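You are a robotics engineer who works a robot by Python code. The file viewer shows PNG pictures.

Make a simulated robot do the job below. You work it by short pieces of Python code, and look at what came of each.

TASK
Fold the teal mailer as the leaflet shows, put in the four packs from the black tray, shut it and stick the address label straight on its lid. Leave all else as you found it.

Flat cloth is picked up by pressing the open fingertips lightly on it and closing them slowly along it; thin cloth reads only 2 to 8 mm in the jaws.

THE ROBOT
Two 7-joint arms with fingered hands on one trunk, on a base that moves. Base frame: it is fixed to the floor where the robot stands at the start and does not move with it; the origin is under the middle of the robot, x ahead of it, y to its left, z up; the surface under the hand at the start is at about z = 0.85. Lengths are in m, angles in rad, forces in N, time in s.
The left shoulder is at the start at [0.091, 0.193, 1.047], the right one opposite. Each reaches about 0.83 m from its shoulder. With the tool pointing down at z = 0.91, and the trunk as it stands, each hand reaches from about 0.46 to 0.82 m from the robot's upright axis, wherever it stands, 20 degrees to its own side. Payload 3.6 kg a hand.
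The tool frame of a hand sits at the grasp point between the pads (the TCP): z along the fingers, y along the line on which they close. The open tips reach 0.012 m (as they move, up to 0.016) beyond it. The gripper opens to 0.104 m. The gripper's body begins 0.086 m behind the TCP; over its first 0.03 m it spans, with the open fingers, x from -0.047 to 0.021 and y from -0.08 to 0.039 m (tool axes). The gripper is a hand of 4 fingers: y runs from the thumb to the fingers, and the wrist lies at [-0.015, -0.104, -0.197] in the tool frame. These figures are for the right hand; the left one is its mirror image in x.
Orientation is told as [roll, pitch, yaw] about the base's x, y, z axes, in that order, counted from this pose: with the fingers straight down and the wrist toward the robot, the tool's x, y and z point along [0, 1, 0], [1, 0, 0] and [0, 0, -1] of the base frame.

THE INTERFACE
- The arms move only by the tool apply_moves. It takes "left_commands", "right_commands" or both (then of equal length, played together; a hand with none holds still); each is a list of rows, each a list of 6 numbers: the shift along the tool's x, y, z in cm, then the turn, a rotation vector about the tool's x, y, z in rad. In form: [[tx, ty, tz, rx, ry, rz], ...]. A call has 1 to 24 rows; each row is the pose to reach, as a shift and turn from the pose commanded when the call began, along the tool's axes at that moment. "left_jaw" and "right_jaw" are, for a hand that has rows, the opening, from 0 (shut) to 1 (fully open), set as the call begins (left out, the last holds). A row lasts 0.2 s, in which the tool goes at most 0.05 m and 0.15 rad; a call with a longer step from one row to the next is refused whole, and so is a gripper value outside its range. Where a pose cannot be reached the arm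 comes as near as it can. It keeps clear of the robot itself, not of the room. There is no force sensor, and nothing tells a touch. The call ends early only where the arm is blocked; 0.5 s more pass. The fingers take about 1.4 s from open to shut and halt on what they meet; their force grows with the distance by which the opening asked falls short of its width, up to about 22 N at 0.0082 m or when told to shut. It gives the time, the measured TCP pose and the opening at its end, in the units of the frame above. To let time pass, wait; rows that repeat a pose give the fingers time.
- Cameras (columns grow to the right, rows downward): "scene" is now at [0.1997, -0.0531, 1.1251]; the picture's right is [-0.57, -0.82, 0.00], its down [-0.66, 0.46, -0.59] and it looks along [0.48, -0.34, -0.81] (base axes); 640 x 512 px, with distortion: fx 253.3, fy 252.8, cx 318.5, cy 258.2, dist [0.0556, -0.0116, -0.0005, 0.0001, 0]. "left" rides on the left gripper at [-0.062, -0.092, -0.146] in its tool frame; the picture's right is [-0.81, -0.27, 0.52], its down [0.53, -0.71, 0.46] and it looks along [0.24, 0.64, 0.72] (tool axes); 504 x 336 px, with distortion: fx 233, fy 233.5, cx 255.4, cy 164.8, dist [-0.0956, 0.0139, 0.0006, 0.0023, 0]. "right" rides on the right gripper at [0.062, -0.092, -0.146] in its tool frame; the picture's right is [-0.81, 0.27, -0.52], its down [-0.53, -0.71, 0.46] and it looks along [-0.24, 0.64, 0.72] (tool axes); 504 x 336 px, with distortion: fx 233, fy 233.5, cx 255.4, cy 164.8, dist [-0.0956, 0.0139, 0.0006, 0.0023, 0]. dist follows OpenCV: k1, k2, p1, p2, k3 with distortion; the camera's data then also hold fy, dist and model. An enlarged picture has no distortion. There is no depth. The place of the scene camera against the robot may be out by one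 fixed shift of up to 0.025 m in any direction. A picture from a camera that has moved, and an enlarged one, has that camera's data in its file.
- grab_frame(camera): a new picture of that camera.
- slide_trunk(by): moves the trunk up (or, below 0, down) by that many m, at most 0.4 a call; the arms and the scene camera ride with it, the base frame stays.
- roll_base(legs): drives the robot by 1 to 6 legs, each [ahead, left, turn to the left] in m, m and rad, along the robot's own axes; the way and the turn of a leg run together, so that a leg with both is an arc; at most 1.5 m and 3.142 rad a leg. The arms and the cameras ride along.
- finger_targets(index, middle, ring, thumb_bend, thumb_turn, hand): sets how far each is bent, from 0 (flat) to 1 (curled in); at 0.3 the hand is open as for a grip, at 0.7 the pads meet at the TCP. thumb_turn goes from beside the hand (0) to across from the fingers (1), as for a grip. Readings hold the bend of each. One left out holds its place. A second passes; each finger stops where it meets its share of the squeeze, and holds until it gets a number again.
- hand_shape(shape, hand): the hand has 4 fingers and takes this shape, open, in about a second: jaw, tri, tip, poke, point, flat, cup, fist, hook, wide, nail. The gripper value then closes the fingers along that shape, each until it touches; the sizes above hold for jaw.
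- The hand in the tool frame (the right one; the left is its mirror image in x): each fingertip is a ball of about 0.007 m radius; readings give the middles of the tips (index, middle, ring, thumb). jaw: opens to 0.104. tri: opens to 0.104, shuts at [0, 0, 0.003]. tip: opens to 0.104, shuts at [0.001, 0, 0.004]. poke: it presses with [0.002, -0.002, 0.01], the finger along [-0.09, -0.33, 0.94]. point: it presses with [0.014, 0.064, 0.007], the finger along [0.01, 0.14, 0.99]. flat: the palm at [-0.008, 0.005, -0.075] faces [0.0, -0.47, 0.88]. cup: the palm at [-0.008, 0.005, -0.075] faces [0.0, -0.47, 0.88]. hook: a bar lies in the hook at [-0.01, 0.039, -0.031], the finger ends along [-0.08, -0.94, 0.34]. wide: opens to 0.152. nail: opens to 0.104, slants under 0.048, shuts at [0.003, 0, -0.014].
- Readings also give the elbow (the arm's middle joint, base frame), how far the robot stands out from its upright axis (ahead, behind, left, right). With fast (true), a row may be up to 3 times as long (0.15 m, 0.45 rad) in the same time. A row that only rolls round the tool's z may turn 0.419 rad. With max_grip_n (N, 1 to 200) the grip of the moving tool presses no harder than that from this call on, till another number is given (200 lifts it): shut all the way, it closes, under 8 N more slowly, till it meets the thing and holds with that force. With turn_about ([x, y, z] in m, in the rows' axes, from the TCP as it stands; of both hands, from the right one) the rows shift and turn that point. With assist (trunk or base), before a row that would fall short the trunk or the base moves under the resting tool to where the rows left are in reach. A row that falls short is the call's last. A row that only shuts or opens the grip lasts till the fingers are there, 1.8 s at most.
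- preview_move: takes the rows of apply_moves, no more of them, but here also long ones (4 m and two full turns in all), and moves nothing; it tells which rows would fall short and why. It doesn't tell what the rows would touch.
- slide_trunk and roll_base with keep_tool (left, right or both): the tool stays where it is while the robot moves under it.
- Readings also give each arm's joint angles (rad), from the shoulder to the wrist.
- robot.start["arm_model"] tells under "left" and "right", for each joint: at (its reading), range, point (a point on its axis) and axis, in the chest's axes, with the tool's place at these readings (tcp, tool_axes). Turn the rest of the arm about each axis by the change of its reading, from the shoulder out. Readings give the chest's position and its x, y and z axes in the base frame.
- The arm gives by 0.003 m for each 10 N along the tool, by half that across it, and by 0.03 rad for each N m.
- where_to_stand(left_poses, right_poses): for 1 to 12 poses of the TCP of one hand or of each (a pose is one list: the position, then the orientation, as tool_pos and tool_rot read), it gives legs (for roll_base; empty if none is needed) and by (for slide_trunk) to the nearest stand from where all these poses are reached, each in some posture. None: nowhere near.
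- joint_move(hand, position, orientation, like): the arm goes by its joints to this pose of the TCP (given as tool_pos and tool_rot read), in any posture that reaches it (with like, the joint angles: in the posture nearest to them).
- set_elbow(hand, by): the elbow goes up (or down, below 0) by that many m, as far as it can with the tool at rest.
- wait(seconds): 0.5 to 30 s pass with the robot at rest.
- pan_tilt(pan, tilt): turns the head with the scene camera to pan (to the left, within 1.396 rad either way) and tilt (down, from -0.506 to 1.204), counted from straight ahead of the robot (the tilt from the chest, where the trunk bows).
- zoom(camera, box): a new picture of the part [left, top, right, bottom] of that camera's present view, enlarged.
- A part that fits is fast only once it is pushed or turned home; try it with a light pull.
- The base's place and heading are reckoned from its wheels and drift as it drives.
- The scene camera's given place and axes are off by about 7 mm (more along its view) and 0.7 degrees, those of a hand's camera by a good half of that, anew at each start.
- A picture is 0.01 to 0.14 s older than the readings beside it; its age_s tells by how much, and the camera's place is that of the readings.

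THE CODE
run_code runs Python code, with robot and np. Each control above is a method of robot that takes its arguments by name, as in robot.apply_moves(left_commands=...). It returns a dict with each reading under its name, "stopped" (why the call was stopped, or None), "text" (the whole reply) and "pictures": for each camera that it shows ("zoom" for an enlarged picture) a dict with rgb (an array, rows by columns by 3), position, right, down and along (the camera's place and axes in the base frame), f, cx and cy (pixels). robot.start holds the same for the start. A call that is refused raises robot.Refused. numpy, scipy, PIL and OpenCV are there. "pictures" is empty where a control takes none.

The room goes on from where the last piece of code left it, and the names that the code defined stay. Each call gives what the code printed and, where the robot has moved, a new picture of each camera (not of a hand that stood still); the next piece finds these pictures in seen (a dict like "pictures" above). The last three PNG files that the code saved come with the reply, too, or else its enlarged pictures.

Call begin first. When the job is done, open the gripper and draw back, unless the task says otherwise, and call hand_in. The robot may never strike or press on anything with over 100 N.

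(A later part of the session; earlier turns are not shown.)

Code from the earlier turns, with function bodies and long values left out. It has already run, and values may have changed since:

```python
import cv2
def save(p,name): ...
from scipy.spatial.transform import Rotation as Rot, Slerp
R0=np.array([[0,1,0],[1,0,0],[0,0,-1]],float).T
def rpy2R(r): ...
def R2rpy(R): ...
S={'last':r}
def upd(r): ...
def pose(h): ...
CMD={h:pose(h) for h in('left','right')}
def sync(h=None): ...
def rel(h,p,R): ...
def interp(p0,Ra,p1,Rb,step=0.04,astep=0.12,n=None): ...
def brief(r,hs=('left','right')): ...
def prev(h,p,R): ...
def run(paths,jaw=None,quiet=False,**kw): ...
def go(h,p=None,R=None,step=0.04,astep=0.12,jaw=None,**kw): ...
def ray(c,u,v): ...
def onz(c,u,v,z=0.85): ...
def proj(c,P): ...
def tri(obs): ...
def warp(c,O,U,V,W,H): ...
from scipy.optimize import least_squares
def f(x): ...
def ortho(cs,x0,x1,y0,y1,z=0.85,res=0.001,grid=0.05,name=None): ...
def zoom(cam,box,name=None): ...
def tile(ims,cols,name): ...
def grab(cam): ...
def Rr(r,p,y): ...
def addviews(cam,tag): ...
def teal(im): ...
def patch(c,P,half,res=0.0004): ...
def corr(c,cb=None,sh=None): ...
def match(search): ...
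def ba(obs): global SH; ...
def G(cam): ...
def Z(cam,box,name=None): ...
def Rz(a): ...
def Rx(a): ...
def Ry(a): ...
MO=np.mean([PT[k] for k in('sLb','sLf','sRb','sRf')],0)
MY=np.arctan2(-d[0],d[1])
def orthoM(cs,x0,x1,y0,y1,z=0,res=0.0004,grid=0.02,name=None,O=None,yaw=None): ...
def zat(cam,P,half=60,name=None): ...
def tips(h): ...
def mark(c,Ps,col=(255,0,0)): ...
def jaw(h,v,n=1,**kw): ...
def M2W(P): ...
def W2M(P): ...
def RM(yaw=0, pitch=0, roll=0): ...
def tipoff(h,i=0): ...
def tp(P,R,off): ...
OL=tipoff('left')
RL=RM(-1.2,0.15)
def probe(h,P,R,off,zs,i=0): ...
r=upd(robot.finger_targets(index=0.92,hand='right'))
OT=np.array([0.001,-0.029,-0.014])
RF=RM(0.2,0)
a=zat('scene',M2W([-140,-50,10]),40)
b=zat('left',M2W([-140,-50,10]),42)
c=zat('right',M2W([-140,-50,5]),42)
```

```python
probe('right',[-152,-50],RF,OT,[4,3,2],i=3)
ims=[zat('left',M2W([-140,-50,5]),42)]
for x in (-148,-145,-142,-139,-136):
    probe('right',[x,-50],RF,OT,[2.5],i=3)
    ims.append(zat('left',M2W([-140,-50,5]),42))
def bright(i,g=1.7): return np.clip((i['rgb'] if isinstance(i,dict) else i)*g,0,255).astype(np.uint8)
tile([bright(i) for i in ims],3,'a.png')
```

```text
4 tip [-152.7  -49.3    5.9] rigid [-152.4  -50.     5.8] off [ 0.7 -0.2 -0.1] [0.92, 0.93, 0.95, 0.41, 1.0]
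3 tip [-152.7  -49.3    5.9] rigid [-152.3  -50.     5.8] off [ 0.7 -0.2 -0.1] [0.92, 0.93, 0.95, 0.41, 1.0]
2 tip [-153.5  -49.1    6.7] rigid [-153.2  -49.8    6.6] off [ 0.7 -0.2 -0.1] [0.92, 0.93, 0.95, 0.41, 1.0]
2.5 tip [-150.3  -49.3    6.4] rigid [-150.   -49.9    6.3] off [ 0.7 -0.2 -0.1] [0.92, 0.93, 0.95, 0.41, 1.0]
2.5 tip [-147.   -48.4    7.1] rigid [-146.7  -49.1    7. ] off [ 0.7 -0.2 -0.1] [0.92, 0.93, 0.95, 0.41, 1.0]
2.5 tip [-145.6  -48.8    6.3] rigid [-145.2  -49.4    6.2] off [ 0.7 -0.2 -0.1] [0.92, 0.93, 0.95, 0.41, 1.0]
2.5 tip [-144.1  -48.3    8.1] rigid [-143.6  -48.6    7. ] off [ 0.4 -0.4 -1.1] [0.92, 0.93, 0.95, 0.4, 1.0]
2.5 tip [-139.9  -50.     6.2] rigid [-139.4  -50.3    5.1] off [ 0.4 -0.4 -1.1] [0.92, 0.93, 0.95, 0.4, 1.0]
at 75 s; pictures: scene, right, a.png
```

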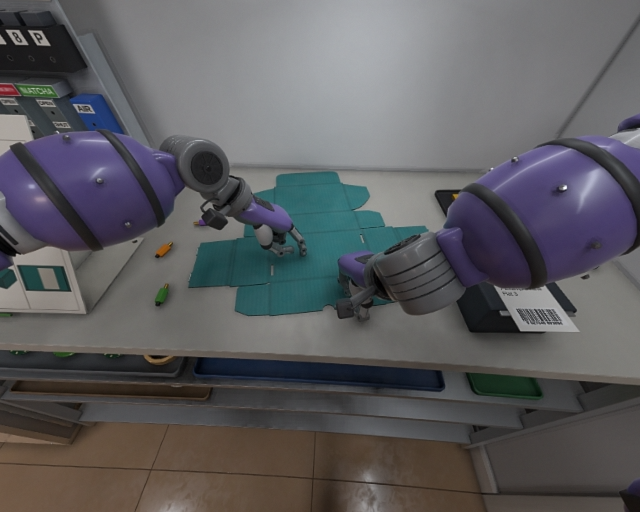

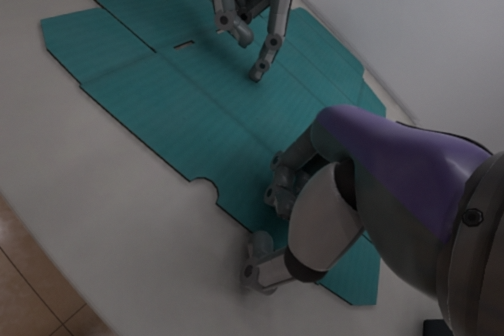

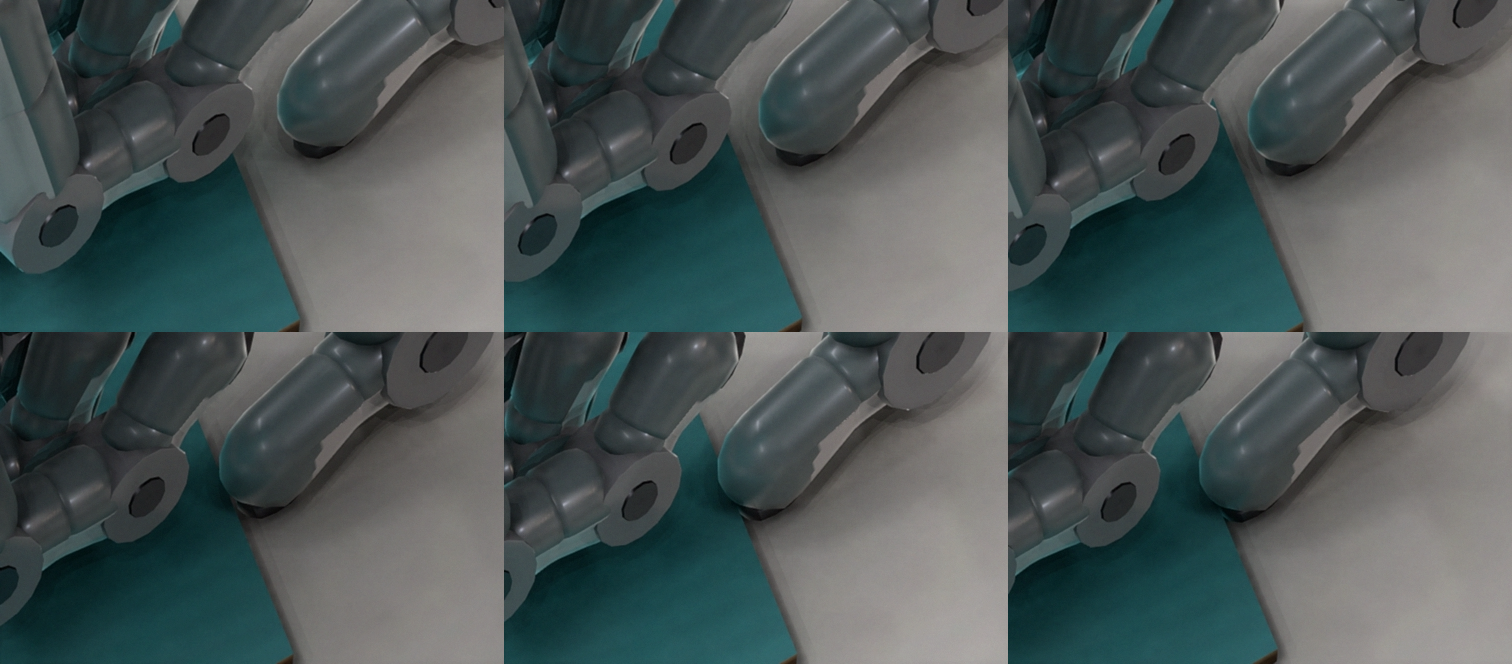

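```python
ims=[]
for x,z_ in ((-136,6),(-136,10),(-135.5,15),(-134.5,22)):
    probe('right',[x,-50],RF,OT,[z_],i=3)
    ims.append(zat('left',M2W([-140,-50,10]),42))
tile([bright(i) for i in ims],2,'a.png')
```

```text
6 tip [-137.4  -49.5    7.4] rigid [-137.   -49.8    6.3] off [ 0.4 -0.4 -1.1] [0.92, 0.93, 0.95, 0.4, 1.0]
10 tip [-137.3  -49.8   11.2] rigid [-136.9  -50.1   10.1] off [ 0.4 -0.4 -1.1] [0.92, 0.93, 0.95, 0.4, 1.0]
15 tip [-135.7  -50.2   17. ] rigid [-135.2  -50.5   15.9] off [ 0.4 -0.4 -1.1] [0.92, 0.93, 0.95, 0.41, 1.0]
22 tip [-135.1  -50.8   25.2] rigid [-134.7  -51.1   24.1] off [ 0.4 -0.4 -1.1] [0.92, 0.93, 0.95, 0.41, 1.0]
at 77 s; pictures: scene, right, left, a.png
```

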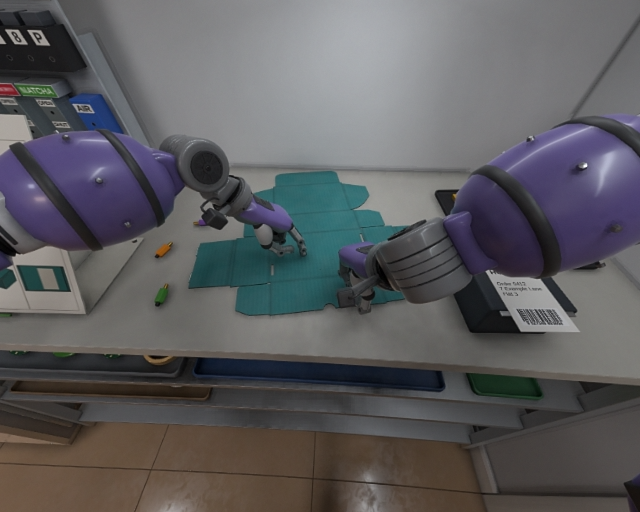

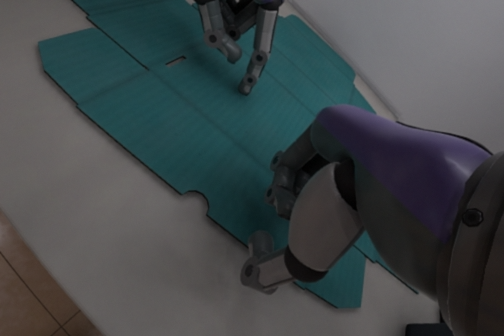

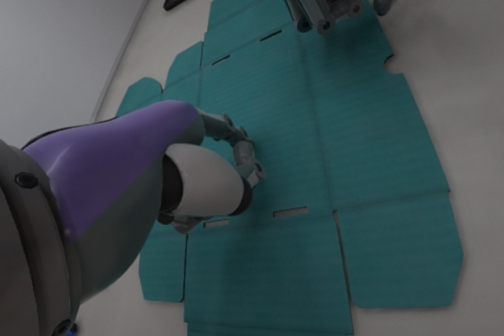

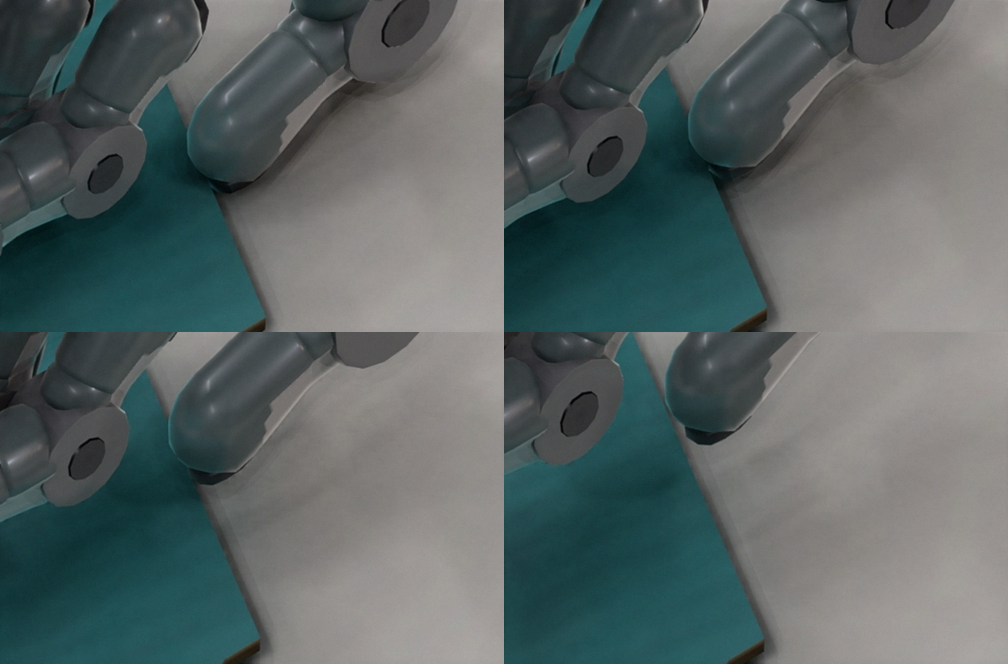

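```python
def my(P): return [(x,-y) for x,y in P]
def mx(P): return [(-x,y) for x,y in P]
ear=[(69,104.5),(69,163),(72,166),(120.5,166),(133.5,141),(136.5,104.5)]
dust=[(141,96.5),(143,110),(152,125),(168,141),(195,160),(238.5,160),(260,96.5)]
tuckp=[(267,91.5),(311,91.5),(322,88.5),(330.5,80.5),(333.5,69.5)]
PAN={'base':(None,None,None,[(66,108),(66,-108),(-66,-108),(-66,108)]),
'F':('base',(-66,0),(0,1,0),[(-66,105),(-138,105),(-138,11),(-130,8),(-127,0),(-130,-8),(-138,-11),(-138,-105),(-66,-105)]),
'B':('base',(66,0),(0,-1,0),[(66,105),(138.5,105),(138.5,-105),(66,-105)]),
'lid':('B',(138.5,0),(0,-1,0),[(138.5,97),(267,97),(267,-97),(138.5,-97)]),
'tuck':('lid',(267,0),(0,-1,0),tuckp+my(tuckp)[::-1])}
for s_,sg in(('L',1),('R',-1)):
    m_=(lambda P:P) if sg>0 else my
    PAN['eF'+s_]=('F',(0,sg*104.5),(sg,0,0),m_(mx(ear)))
    PAN['eB'+s_]=('B',(0,sg*104.5),(sg,0,0),m_(ear))
    PAN['d'+s_]=('lid',(0,sg*96.5),(sg,0,0),m_(dust))
    PAN['s'+s_]=('base',(0,sg*108),(sg,0,0),m_([(67.5,108),(67.5,180.5),(-67.5,180.5),(-67.5,108)]))
    PAN['p'+s_]=('s'+s_,(0,sg*180.5),(sg,0,0),m_([(63.5,180.5),(63.5,187),(-63.5,187),(-63.5,180.5)]))
    PAN['i'+s_]=('p'+s_,(0,sg*187),(sg,0,0),m_([(63.5,187),(60.5,257.5),(48,257.5),(46,260.5),(24,260.5),(22,257.5),(-22,257.5),(-24,260.5),(-46,260.5),(-48,257.5),(-60.5,257.5),(-63.5,187)]))
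ST={k:0. for k in PAN if k!='base'};ST.update(x=MO[0]*1000,y=MO[1]*1000,z=MO[2]*1000,yaw=np.degrees(MY),rx=0.,ry=0.)
def frames(st):
    T={}
    for k,(par,o,ax,_) in PAN.items():
        if par is None:
            T[k]=(Rz(np.radians(st['yaw']))@Ry(np.radians(st['ry']))@Rx(np.radians(st['rx'])),np.array([st['x'],st['y'],st['z']])/1000)
        else:
            Rp,tp_=T[par];o=np.array([o[0],o[1],-1.0])/1000;Rh=Rot.from_rotvec(np.array(ax)*np.radians(st[k])).as_matrix()
            T[k]=(Rp@Rh,tp_+Rp@(o-Rh@o))
    return T
def polys(st):
    T=frames(st);return {k:np.c_[np.array(PAN[k][3]),np.zeros(len(PAN[k][3]))]/1000@T[k][0].T+T[k][1] for k in PAN}
def onpan(k,P,st=None):
    R,t=frames(st or ST)[k];return W2M(R@np.array(P,float)/1000+t)
def segs(st,sub=3):
    A=[];B=[]
    for k,P in polys(st).items():
        Q=np.roll(P,-1,0)
        for t in range(sub): A.append(P+(Q-P)*t/sub);B.append(P+(Q-P)*(t+1)/sub)
    return np.vstack(A),np.vstack(B)
def overlay(c,st=None,g=1.5,up=1):
    im=bright(c,g)
    if up!=1: im=cv2.resize(im,None,fx=up,fy=up,interpolation=cv2.INTER_CUBIC)
    A,B=segs(st or ST);a=(proj(c,A)+.5)*up-.5;b=(proj(c,B)+.5)*up-.5
    for p,q in zip(a,b):
        if np.isfinite(p).all() and np.isfinite(q).all() and np.abs(np.r_[p,q]).max()<5000:
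            cv2.line(im,tuple(np.round(p*16).astype(int)),tuple(np.round(q*16).astype(int)),(255,60,60),1,cv2.LINE_AA,4)
    return im
def tealpts(c,n=500):
    im=cv2.GaussianBlur(c['rgb'].astype(np.float32),(0,0),0.7)
    t=(im[...,1]+im[...,2])/2-im[...,0]
    m=((t>14)&(t>0.3*im[...,1])&(im[...,2]<im[...,1]*1.25)&(im[...,2]>im[...,1]*0.75)).astype(np.uint8)
    m=cv2.morphologyEx(m,cv2.MORPH_OPEN,np.ones((2,2),np.uint8))
    loc=cv2.dilate(t,np.ones((7,7),np.uint8))
    m=((t>0.5*loc)&(cv2.dilate(m,np.ones((5,5),np.uint8))>0)&(t>7)).astype(np.uint8)
    cs,_=cv2.findContours(m,cv2.RETR_LIST,cv2.CHAIN_APPROX_NONE)
    cs=[q[:,0] for q in cs if len(q)>60]
    if not cs: return np.zeros((0,2))
    P=np.vstack(cs);H,W=m.shape
    P=P[(P[:,0]>2)&(P[:,1]>2)&(P[:,0]<W-3)&(P[:,1]<H-3)]
    gx=cv2.Sobel(t,cv2.CV_32F,1,0)[P[:,1],P[:,0]];gy=cv2.Sobel(t,cv2.CV_32F,0,1)[P[:,1],P[:,0]]
    g=np.c_[gx,gy];g/=np.linalg.norm(g,axis=1,keepdims=True)+1e-6
    P=P-0.5*g
    return P[::max(1,len(P)//n)]
def fit(cs,keys,st=None,scales=(6,2,1),picks=(),apply=True):
    st=dict(st or ST);pts=[tealpts(c) for c in cs]
    def f(x):
        s=dict(st);s.update(zip(keys,x));A,B=segs(s,2);e=[]
        for c,P in zip(cs,pts):
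            a=proj(c,A);b=proj(c,B);ok=np.isfinite(a).all(1)&np.isfinite(b).all(1);a=a[ok];b=b[ok]
            d=b-a;w=P[:,None]-a[None];t=np.clip((w*d).sum(-1)/((d*d).sum(-1)+1e-9),0,1)
            e.append(np.linalg.norm(w-t[...,None]*d,axis=-1).min(1)*(250/c['f'])**0.7)
        e.append((x-x0)*0.02)
        return np.concatenate(e)
    x0=x=np.array([st[k] for k in keys],float)
    for sc in scales:
        s=least_squares(f,x,loss='cauchy',f_scale=sc,max_nfev=25,diff_step=None,x_scale=1.0);x=s.x
    st.update(zip(keys,x));print({k:round(st[k],1) for k in keys},'inl',round(float((s.fun<1).mean()),2))
    if apply: ST.update(st)
    return st
def reframe():
    global MO,MY
    MO=np.array([ST['x']/1000,ST['y']/1000,MO[2]]);MY=np.radians(ST['yaw'])
def look(keys,cams=('scene','left','right'),name='a.png',half=130,ctr=(30,0,30),**kw):
    cs=[zat('scene',M2W(ctr),half) if k=='scene' else G(k) for k in cams]
    if keys: fit(cs,keys,**kw)
    S['cs']=cs
    tile([overlay(c,up=1 if c['cam']=='scene' else 1.5) for c in cs],2,name)
look(['x','y','yaw','F','ry'])
```

```text
{'x': np.float64(561.4), 'y': np.float64(-91.4), 'yaw': np.float64(-5.0), 'F': np.float64(-0.6), 'ry': np.float64(-0.0)} inl 0.45
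at 77 s; pictures: a.png
```

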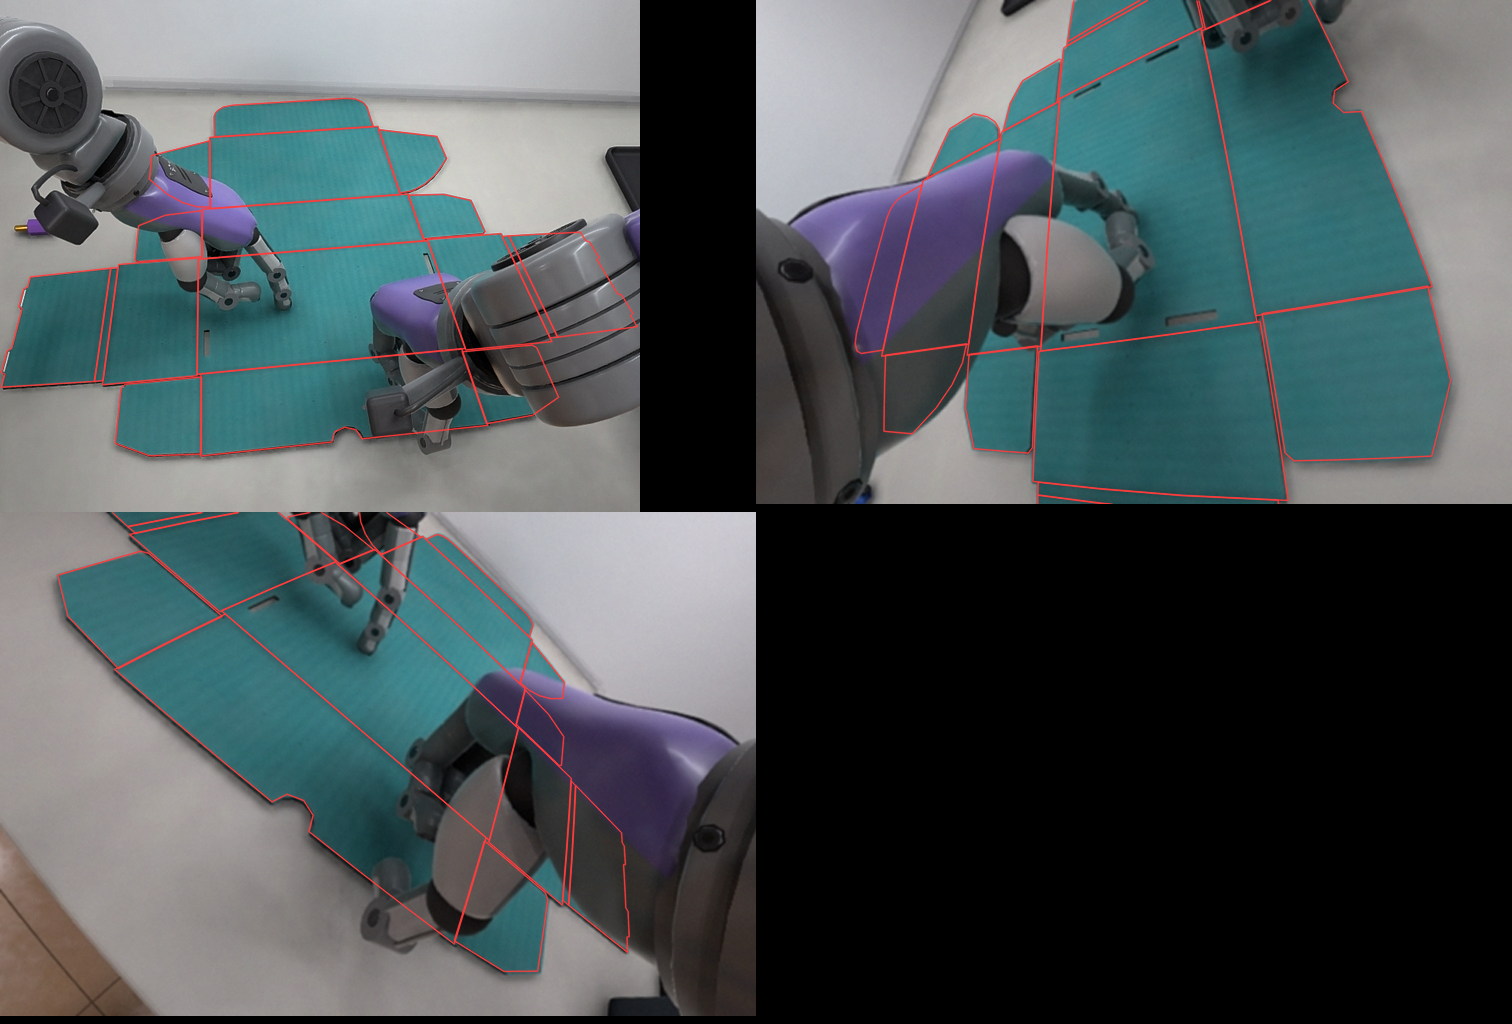

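```python
reframe()
OL=np.array([-0.0135,0.062,0.001])
def tipM(h,off): 
    p,R=CMD[h];return W2M(p+R@off)
def gt(h,P,R,off,**kw): return go(h,*tp(P,R,off),**kw)
def path(h,Ps,R,off,step=0.02,astep=0.1):
    out=[];p0,Ra=CMD[h];q0=p0+Ra@off
    for i,P in enumerate(Ps):
        Rb=R[i] if isinstance(R,list) else R
        q1=M2W(P)
        ang=np.linalg.norm(Rot.from_matrix(Ra.T@Rb).as_rotvec())
        n=max(1,int(np.ceil(max(np.linalg.norm(q1-q0)/step,ang/astep,(np.linalg.norm(q1-q0)+ang*np.linalg.norm(off))/0.045))))
        out+=[(q-Rm@off,Rm) for q,Rm in interp(q0,Ra,q1,Rb,n=n)]
        q0,Ra=q1,Rb
    return out
def mv(h,Ps,R,off,step=0.02,astep=0.1,jaw=None,**kw):
    r=run({h:path(h,Ps,R,off,step,astep)},jaw=jaw,quiet=True,**kw)
    p,Rm=pose(h);print(h,'pt',W2M(p+Rm@off).round(1),'aim',np.round(Ps[-1],1),'aerr %.3f'%np.linalg.norm(Rot.from_matrix(Rm.T@CMD[h][1]).as_rotvec()),'t',r['time_s'])
    return r
RL=RM(-1.2,-0.05)
p=tipM('left',OL)
mv('left',[p+[0,0,15],[0,0,20],[0,0,1]],RL,OL)
RF=RM(0.1,0)
mv('right',[[-150,-30,25],[-150,-30,3],[-143,-30,3]],RF,OT,step=0.01)
ims=[zat('left',M2W([-140,-30,5]),42)]
for x,z_ in ((-139,3),(-136,3),(-135,6),(-135,9),(-134.5,13)):
    mv('right',[[x,-30,z_]],RF,OT)
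    ims.append(zat('left',M2W([-140,-30,5]),42))
tile([bright(i) for i in ims],3,'b.png')
look(['x','y','yaw','F','ry'])
```

```text
left pt [-0.6 -0.4  5.8] aim [0 0 1] aerr 0.008 t 79.1
right pt [-144.9  -30.4    6.6] aim [-143  -30    3] aerr 0.003 t 80.9
right pt [-142.4  -29.2    6.3] aim [-139  -30    3] aerr 0.004 t 81.5
right pt [-139.   -29.4    7.6] aim [-136  -30    3] aerr 0.008 t 82.2
right pt [-138.   -30.1    8.1] aim [-135  -30    6] aerr 0.005 t 82.9
right pt [-136.6  -29.6    9.6] aim [-135  -30    9] aerr 0.004 t 83.5
right pt [-136.7  -29.    13.9] aim [-134.5  -30.    13. ] aerr 0.004 t 84.2
{'x': np.float64(565.5), 'y': np.float64(-92.3), 'yaw': np.float64(-4.7), 'F': np.float64(2.5), 'ry': np.float64(-0.1)} inl 0.36
at 84 s; pictures: scene, right, left, b.png, a.png
```

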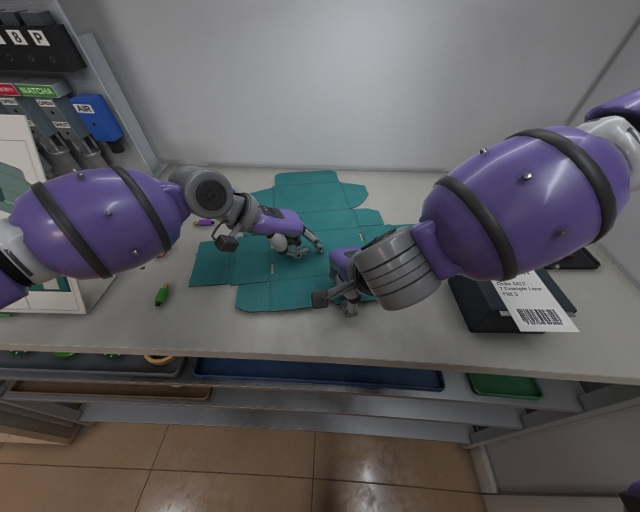

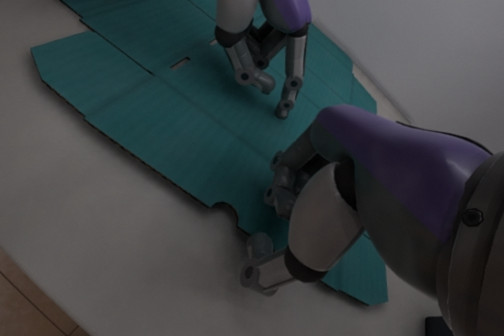

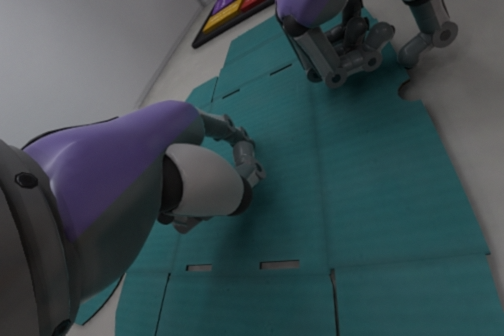

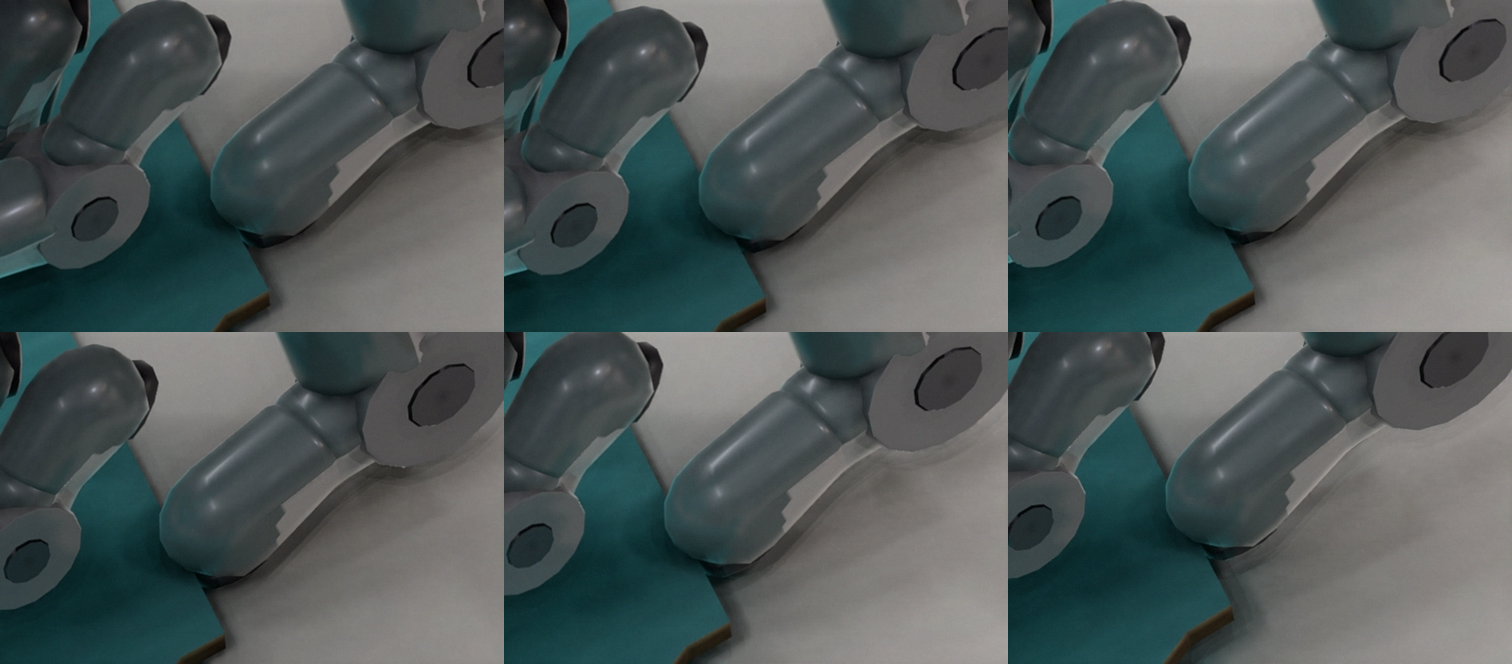

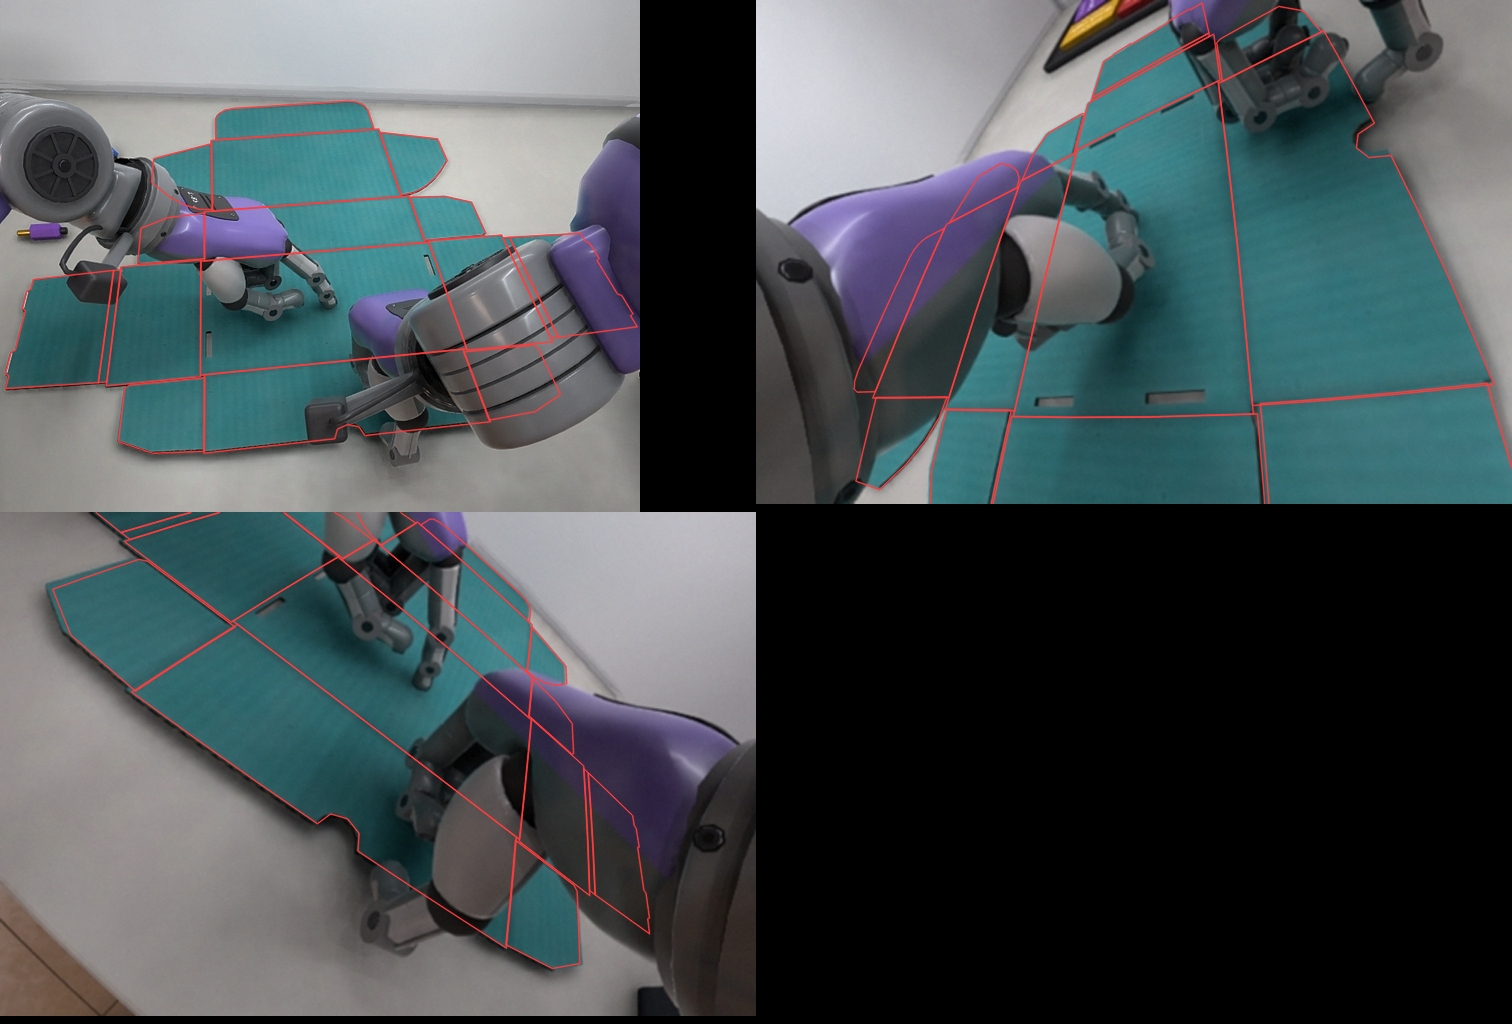

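```python
reframe()
print(tipM('right',OT))
def arc(a,r=72,X0=-66): 
    a=np.radians(a);return np.array([X0-r*np.cos(a),r*np.sin(a)-1])
ims=[]
for a in (10,15,20,26,32):
    e=arc(a,69)+[-3.5,7]
    mv('right',[[e[0],-30,e[1]]],RF,OT,step=0.004)
    ims.append(zat('left',M2W([e[0],-30,e[1]-5]),55))
tile([bright(i) for i in ims],3,'b.png')
ST['F']=25
look(['x','y','yaw','F','ry'])
```

```text
[-138.8137  -28.9249   13.    ]
right pt [-141.1  -31.    17.6] aim [-137.5  -30.    18. ] aerr 0.005 t 85.0
right pt [-138.7  -29.1   23.4] aim [-136.1  -30.    23.9] aerr 0.004 t 85.8
right pt [-137.7  -30.5   28.2] aim [-134.3  -30.    29.6] aerr 0.005 t 86.5
right pt [-134.2  -31.9   36.2] aim [-131.5  -30.    36.2] aerr 0.005 t 87.4
right pt [-130.9  -30.7   40.6] aim [-128.   -30.    42.6] aerr 0.004 t 88.3
{'x': np.float64(568.4), 'y': np.float64(-93.4), 'yaw': np.float64(-4.1), 'F': np.float64(25.0), 'ry': np.float64(0.1)} inl 0.39
at 88 s; pictures: scene, right, left, b.png, a.png
```

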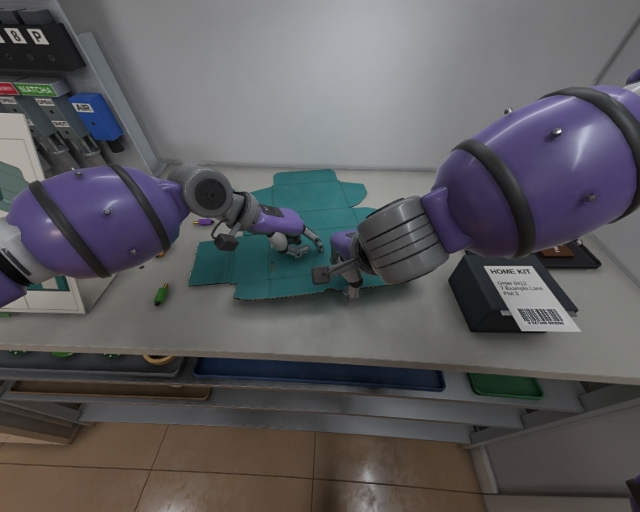

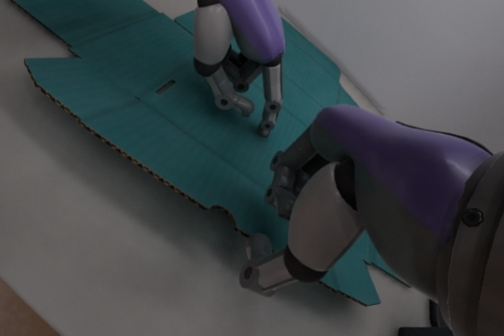

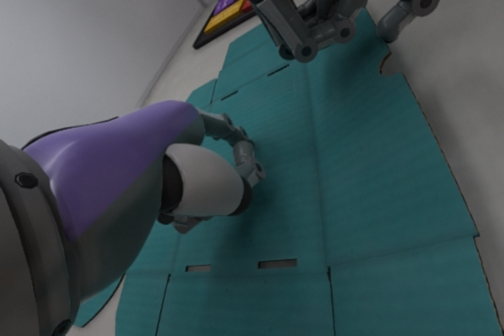

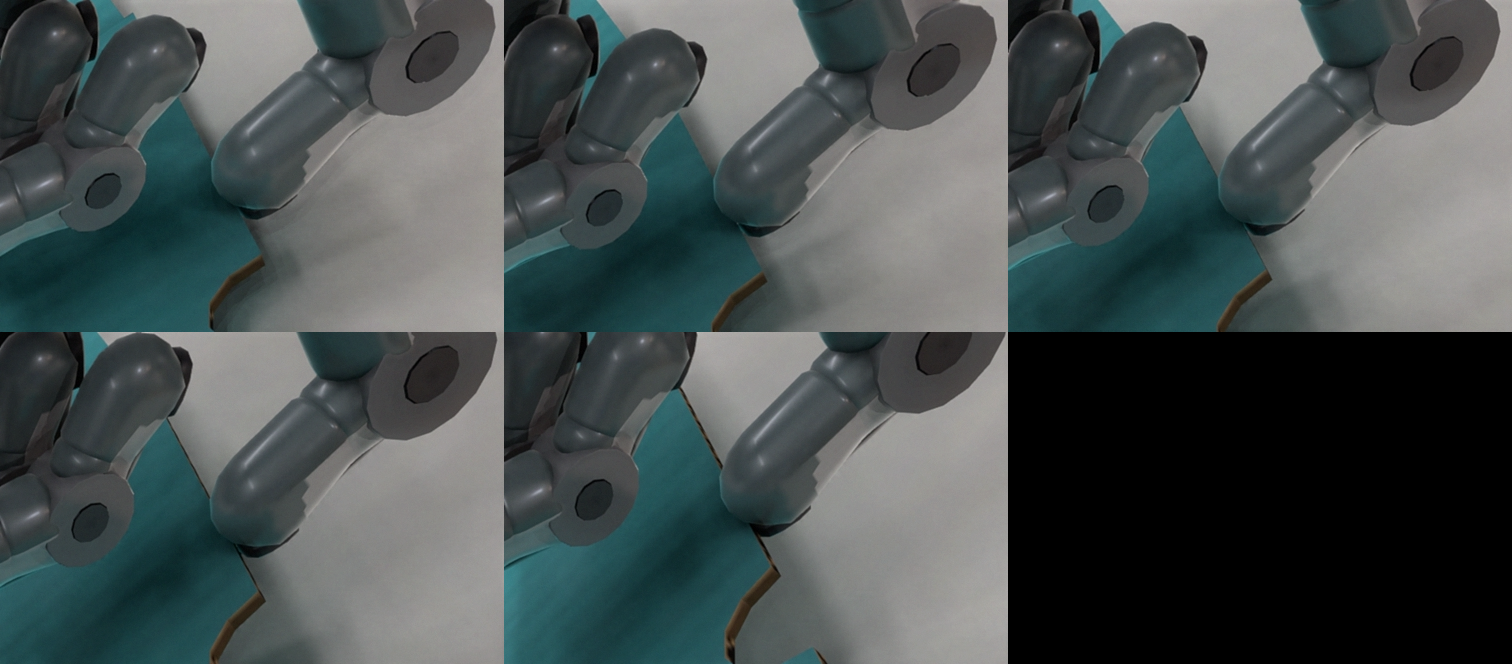

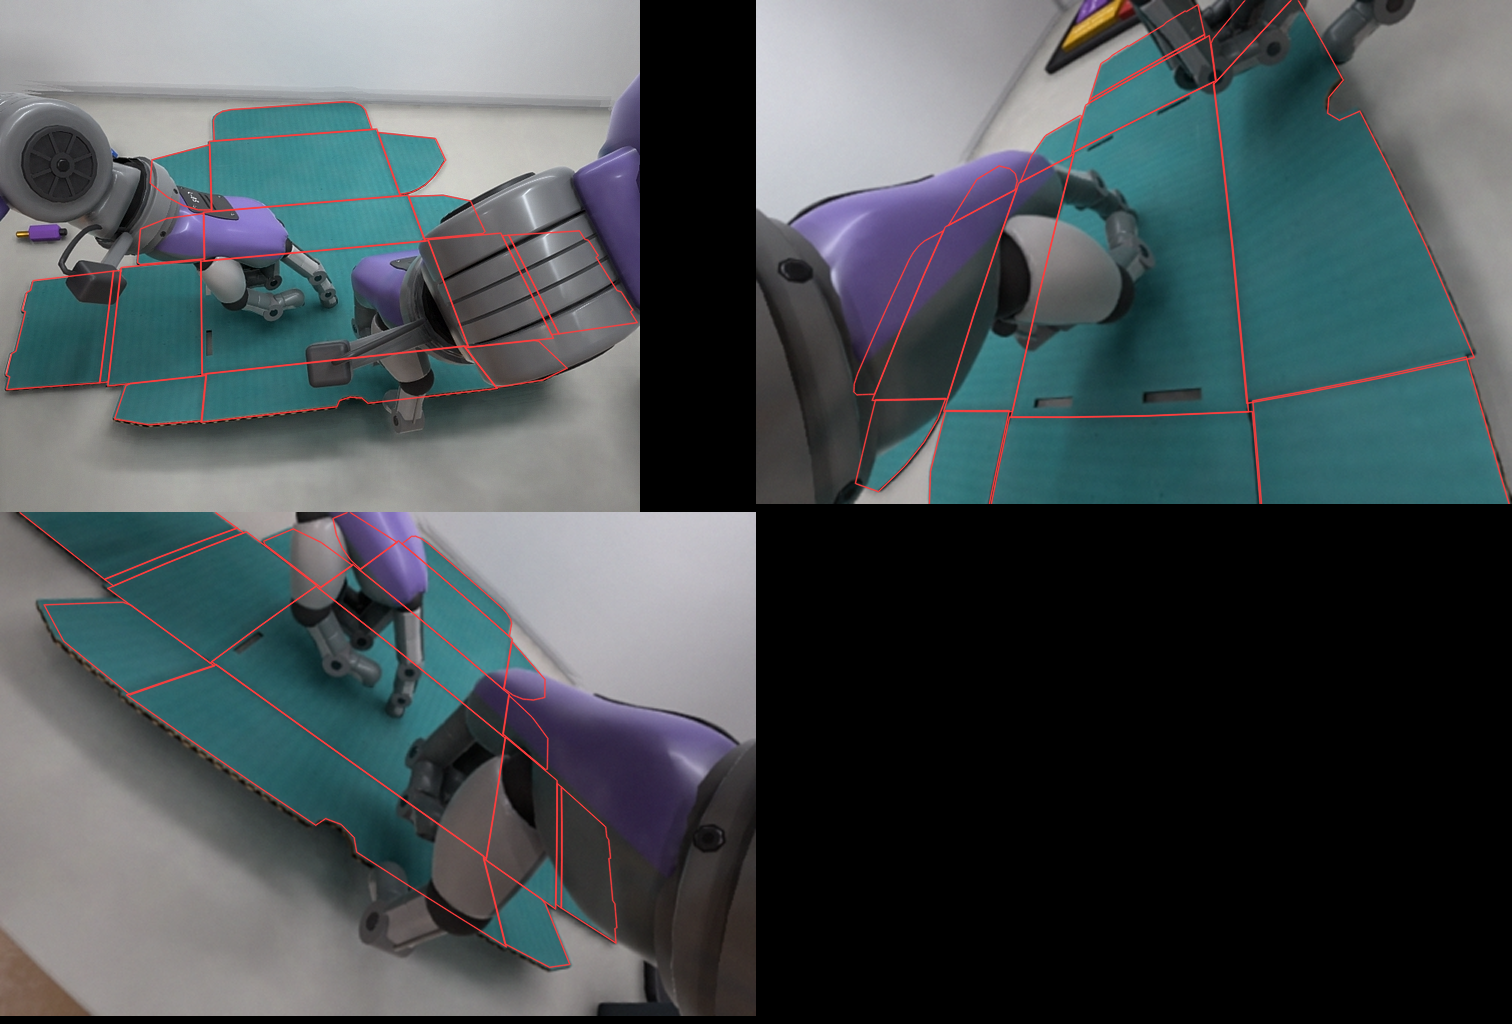

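```python
reframe()
p=tipM('right',OT);rad=np.hypot(p[0]+66,p[2]+1);a0=np.degrees(np.arctan2(p[2]+1,-(p[0]+66)));print(p,rad,a0)
Ps=[]
for da in range(3,25,3):
    e=arc(a0+da,rad-da*0.05);Ps.append([e[0],-30,e[1]])
mv('right',Ps,RF,OT,step=0.004)
ST['F']=45
look(['x','y','yaw','F','ry'],name='b.png')
p=tipM('right',OT)
mv('right',[p+[-12,0,6],p+[-35,0,6]],RF,OT,step=0.008)
ST['F']=25
look(['x','y','yaw','F','ry'])
```

```text
[-131.2424  -27.6655   42.5644] 78.45017258488899 33.73230121572426
right pt [-111.1  -30.2   64.6] aim [-107.2  -30.    64.3] aerr 0.002 t 91.9
{'x': np.float64(571.7), 'y': np.float64(-93.3), 'yaw': np.float64(-3.0), 'F': np.float64(52.4), 'ry': np.float64(0.0)} inl 0.47
right pt [-143.8  -30.4   72.4] aim [-142.2  -30.    70.3] aerr 0.002 t 93.4
{'x': np.float64(572.3), 'y': np.float64(-93.1), 'yaw': np.float64(-3.0), 'F': np.float64(22.9), 'ry': np.float64(0.0)} inl 0.42
at 93 s; pictures: scene, right, b.png, a.png
```

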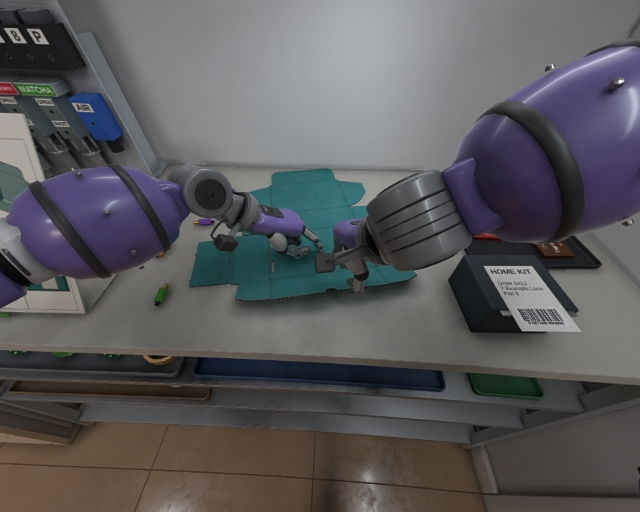

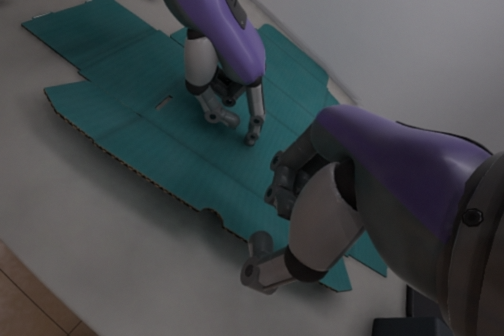

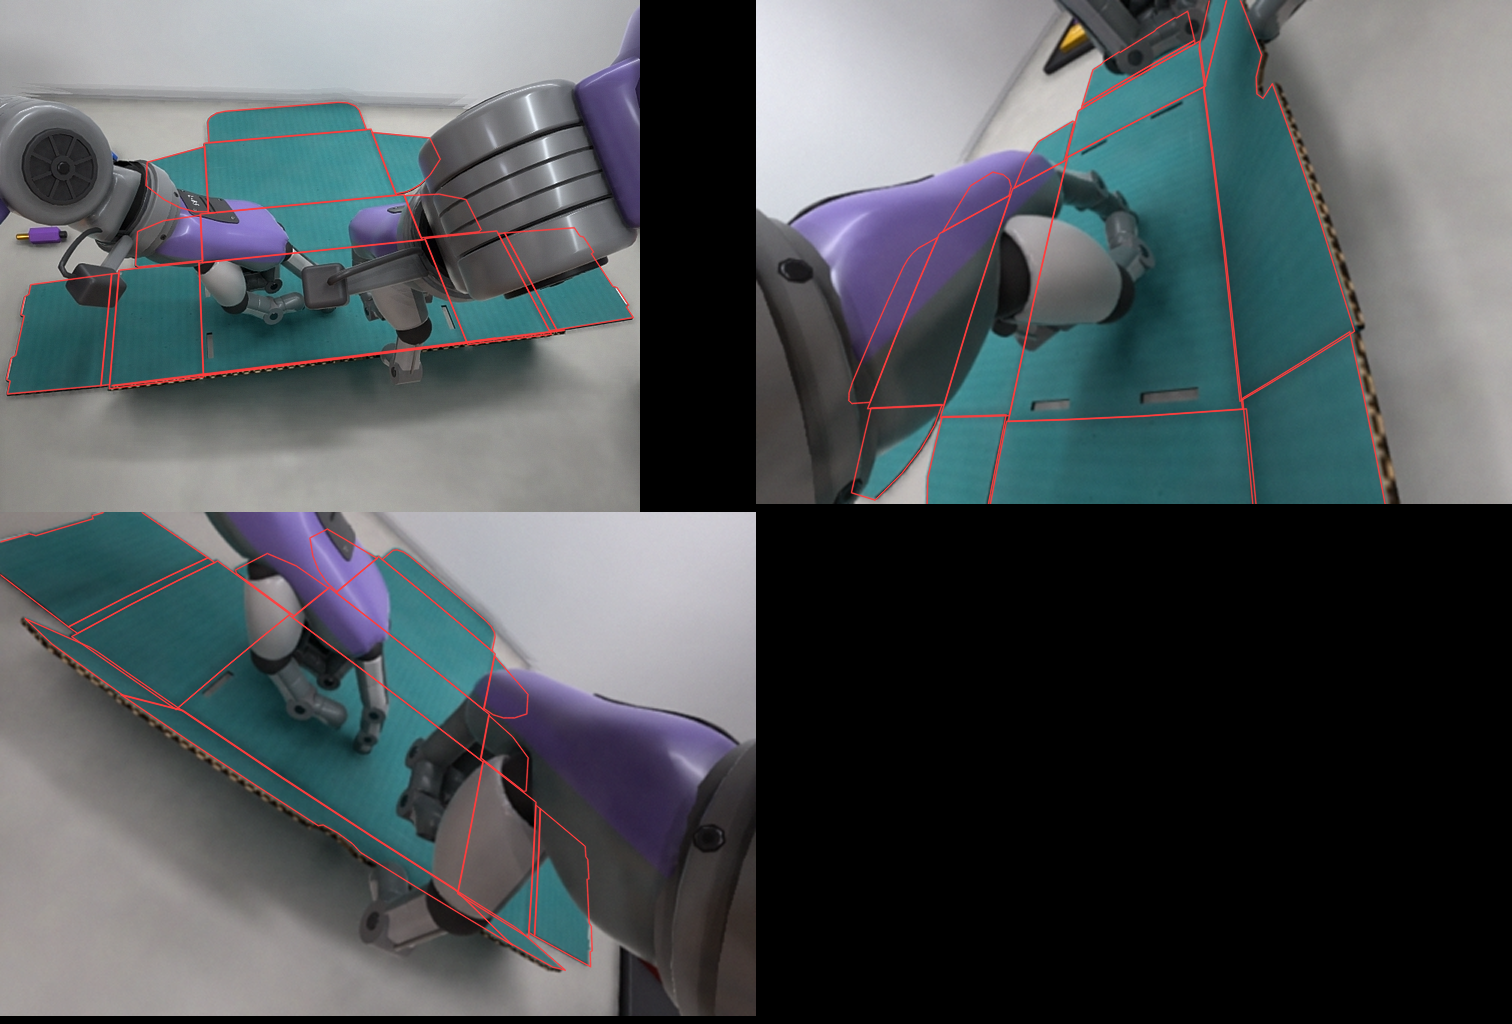

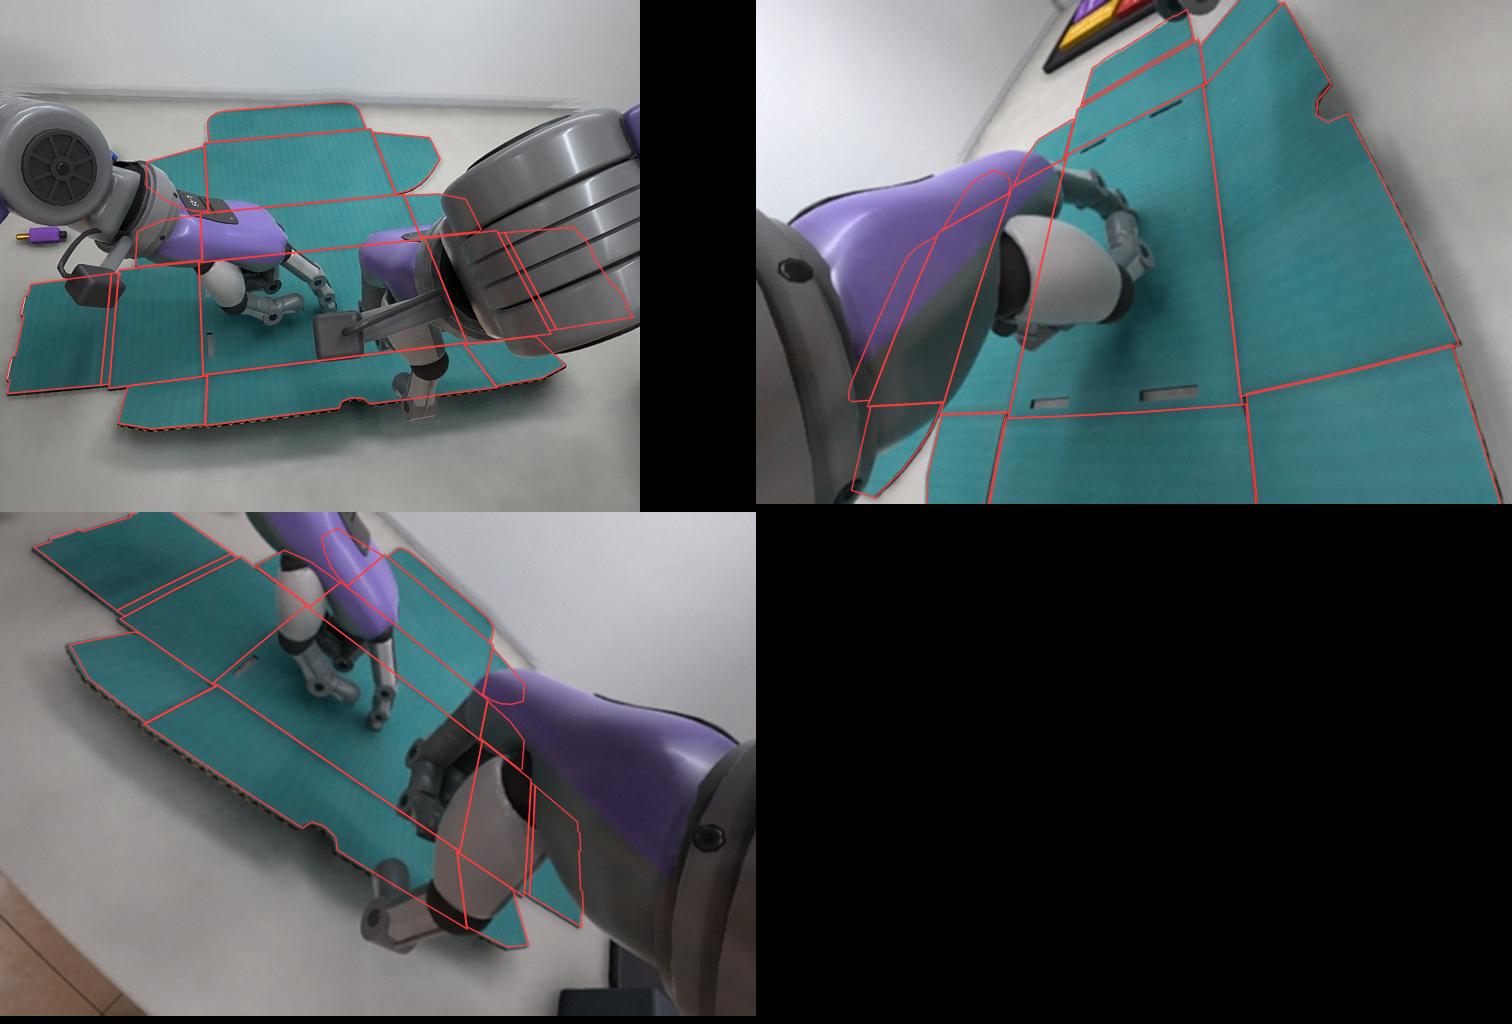

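```python
reframe()
c=dict(robot.start['pictures']['scene']);c['cam']='scene';c=corr(c)
for n,uv,z_ in(('table FR',(622,207),.849),('table BR',(422,73),.849),('edge',(0,413),.849),('edge',(300,303),.849),('printer FL',(413,232),.849),('printer BL',(377,190),.849),('floor corner',(430,358),0),('floor wall',(462,402),0),('floor door',(535,510),0),('tray',(337,104),.86),('tray',(423,86),.86),('tray',(502,136),.86)):
    print(n,onz(c,*uv,z_))
def P6(p,R): return list(p)+list(R2rpy(R))
Rs=RM(1.4,0)
print(robot.where_to_stand(right_poses=[P6(*tp([215,-165,5],Rs,OT)),P6(*tp([215,-140,5],Rs,OT))],left_poses=[P6(*tp([0,0,5],RM(-0.8,0),OL))]))
print(robot.where_to_stand(right_poses=[P6(*tp([100,-170,5],Rs,OT))],left_poses=[P6(*tp([0,0,5],RM(-0.8,0),OL))]))
brief(S['last'])
```

```text
table FR [ 0.1948 -0.5902  0.849 ]
table BR [ 0.7388 -0.7525  0.849 ]
edge [0.3915 0.1785 0.849 ]
edge [ 0.3306 -0.1005  0.849 ]
printer FL [ 0.3351 -0.2982  0.849 ]
printer BL [ 0.4363 -0.3192  0.849 ]
floor corner [ 0.1894 -0.6037  0.    ]
floor wall [ 0.0154 -0.5778  0.    ]
floor door [-0.2877 -0.5171  0.    ]
tray [ 0.7067 -0.4354  0.86  ]
tray [ 0.6598 -0.6658  0.86  ]
tray [ 0.41   -0.6114  0.86  ]
{'stopped': None, 'text': 'legs: None\nby: None', 'legs': None, 'by': None, 'pictures': {}}
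{'stopped': None, 'text': 'legs: [[0.075, 0.0, 0.0]]\nby: -0.2', 'legs': [[0.075, 0.0, 0.0]], 'by': -0.2, 'pictures': {}}
left pos [ 0.5569 -0.0287  0.8524] rot [-0.003 -0.067 -1.282] gap 0.0957 elbow [0.3502, 0.3033, 1.0743] q [1.789, 0.468, -1.489, 1.435, 1.604, -0.822, -0.435]
right pos [ 0.4517 -0.1141  0.9089] rot [0.001 0.    0.011] gap 0.017 elbow [0.3083, -0.3814, 1.2414] q [-0.646, 2.41, 0.904, 2.347, 0.819, -1.154, 1.831]
at 93 s; pictures: scene
```

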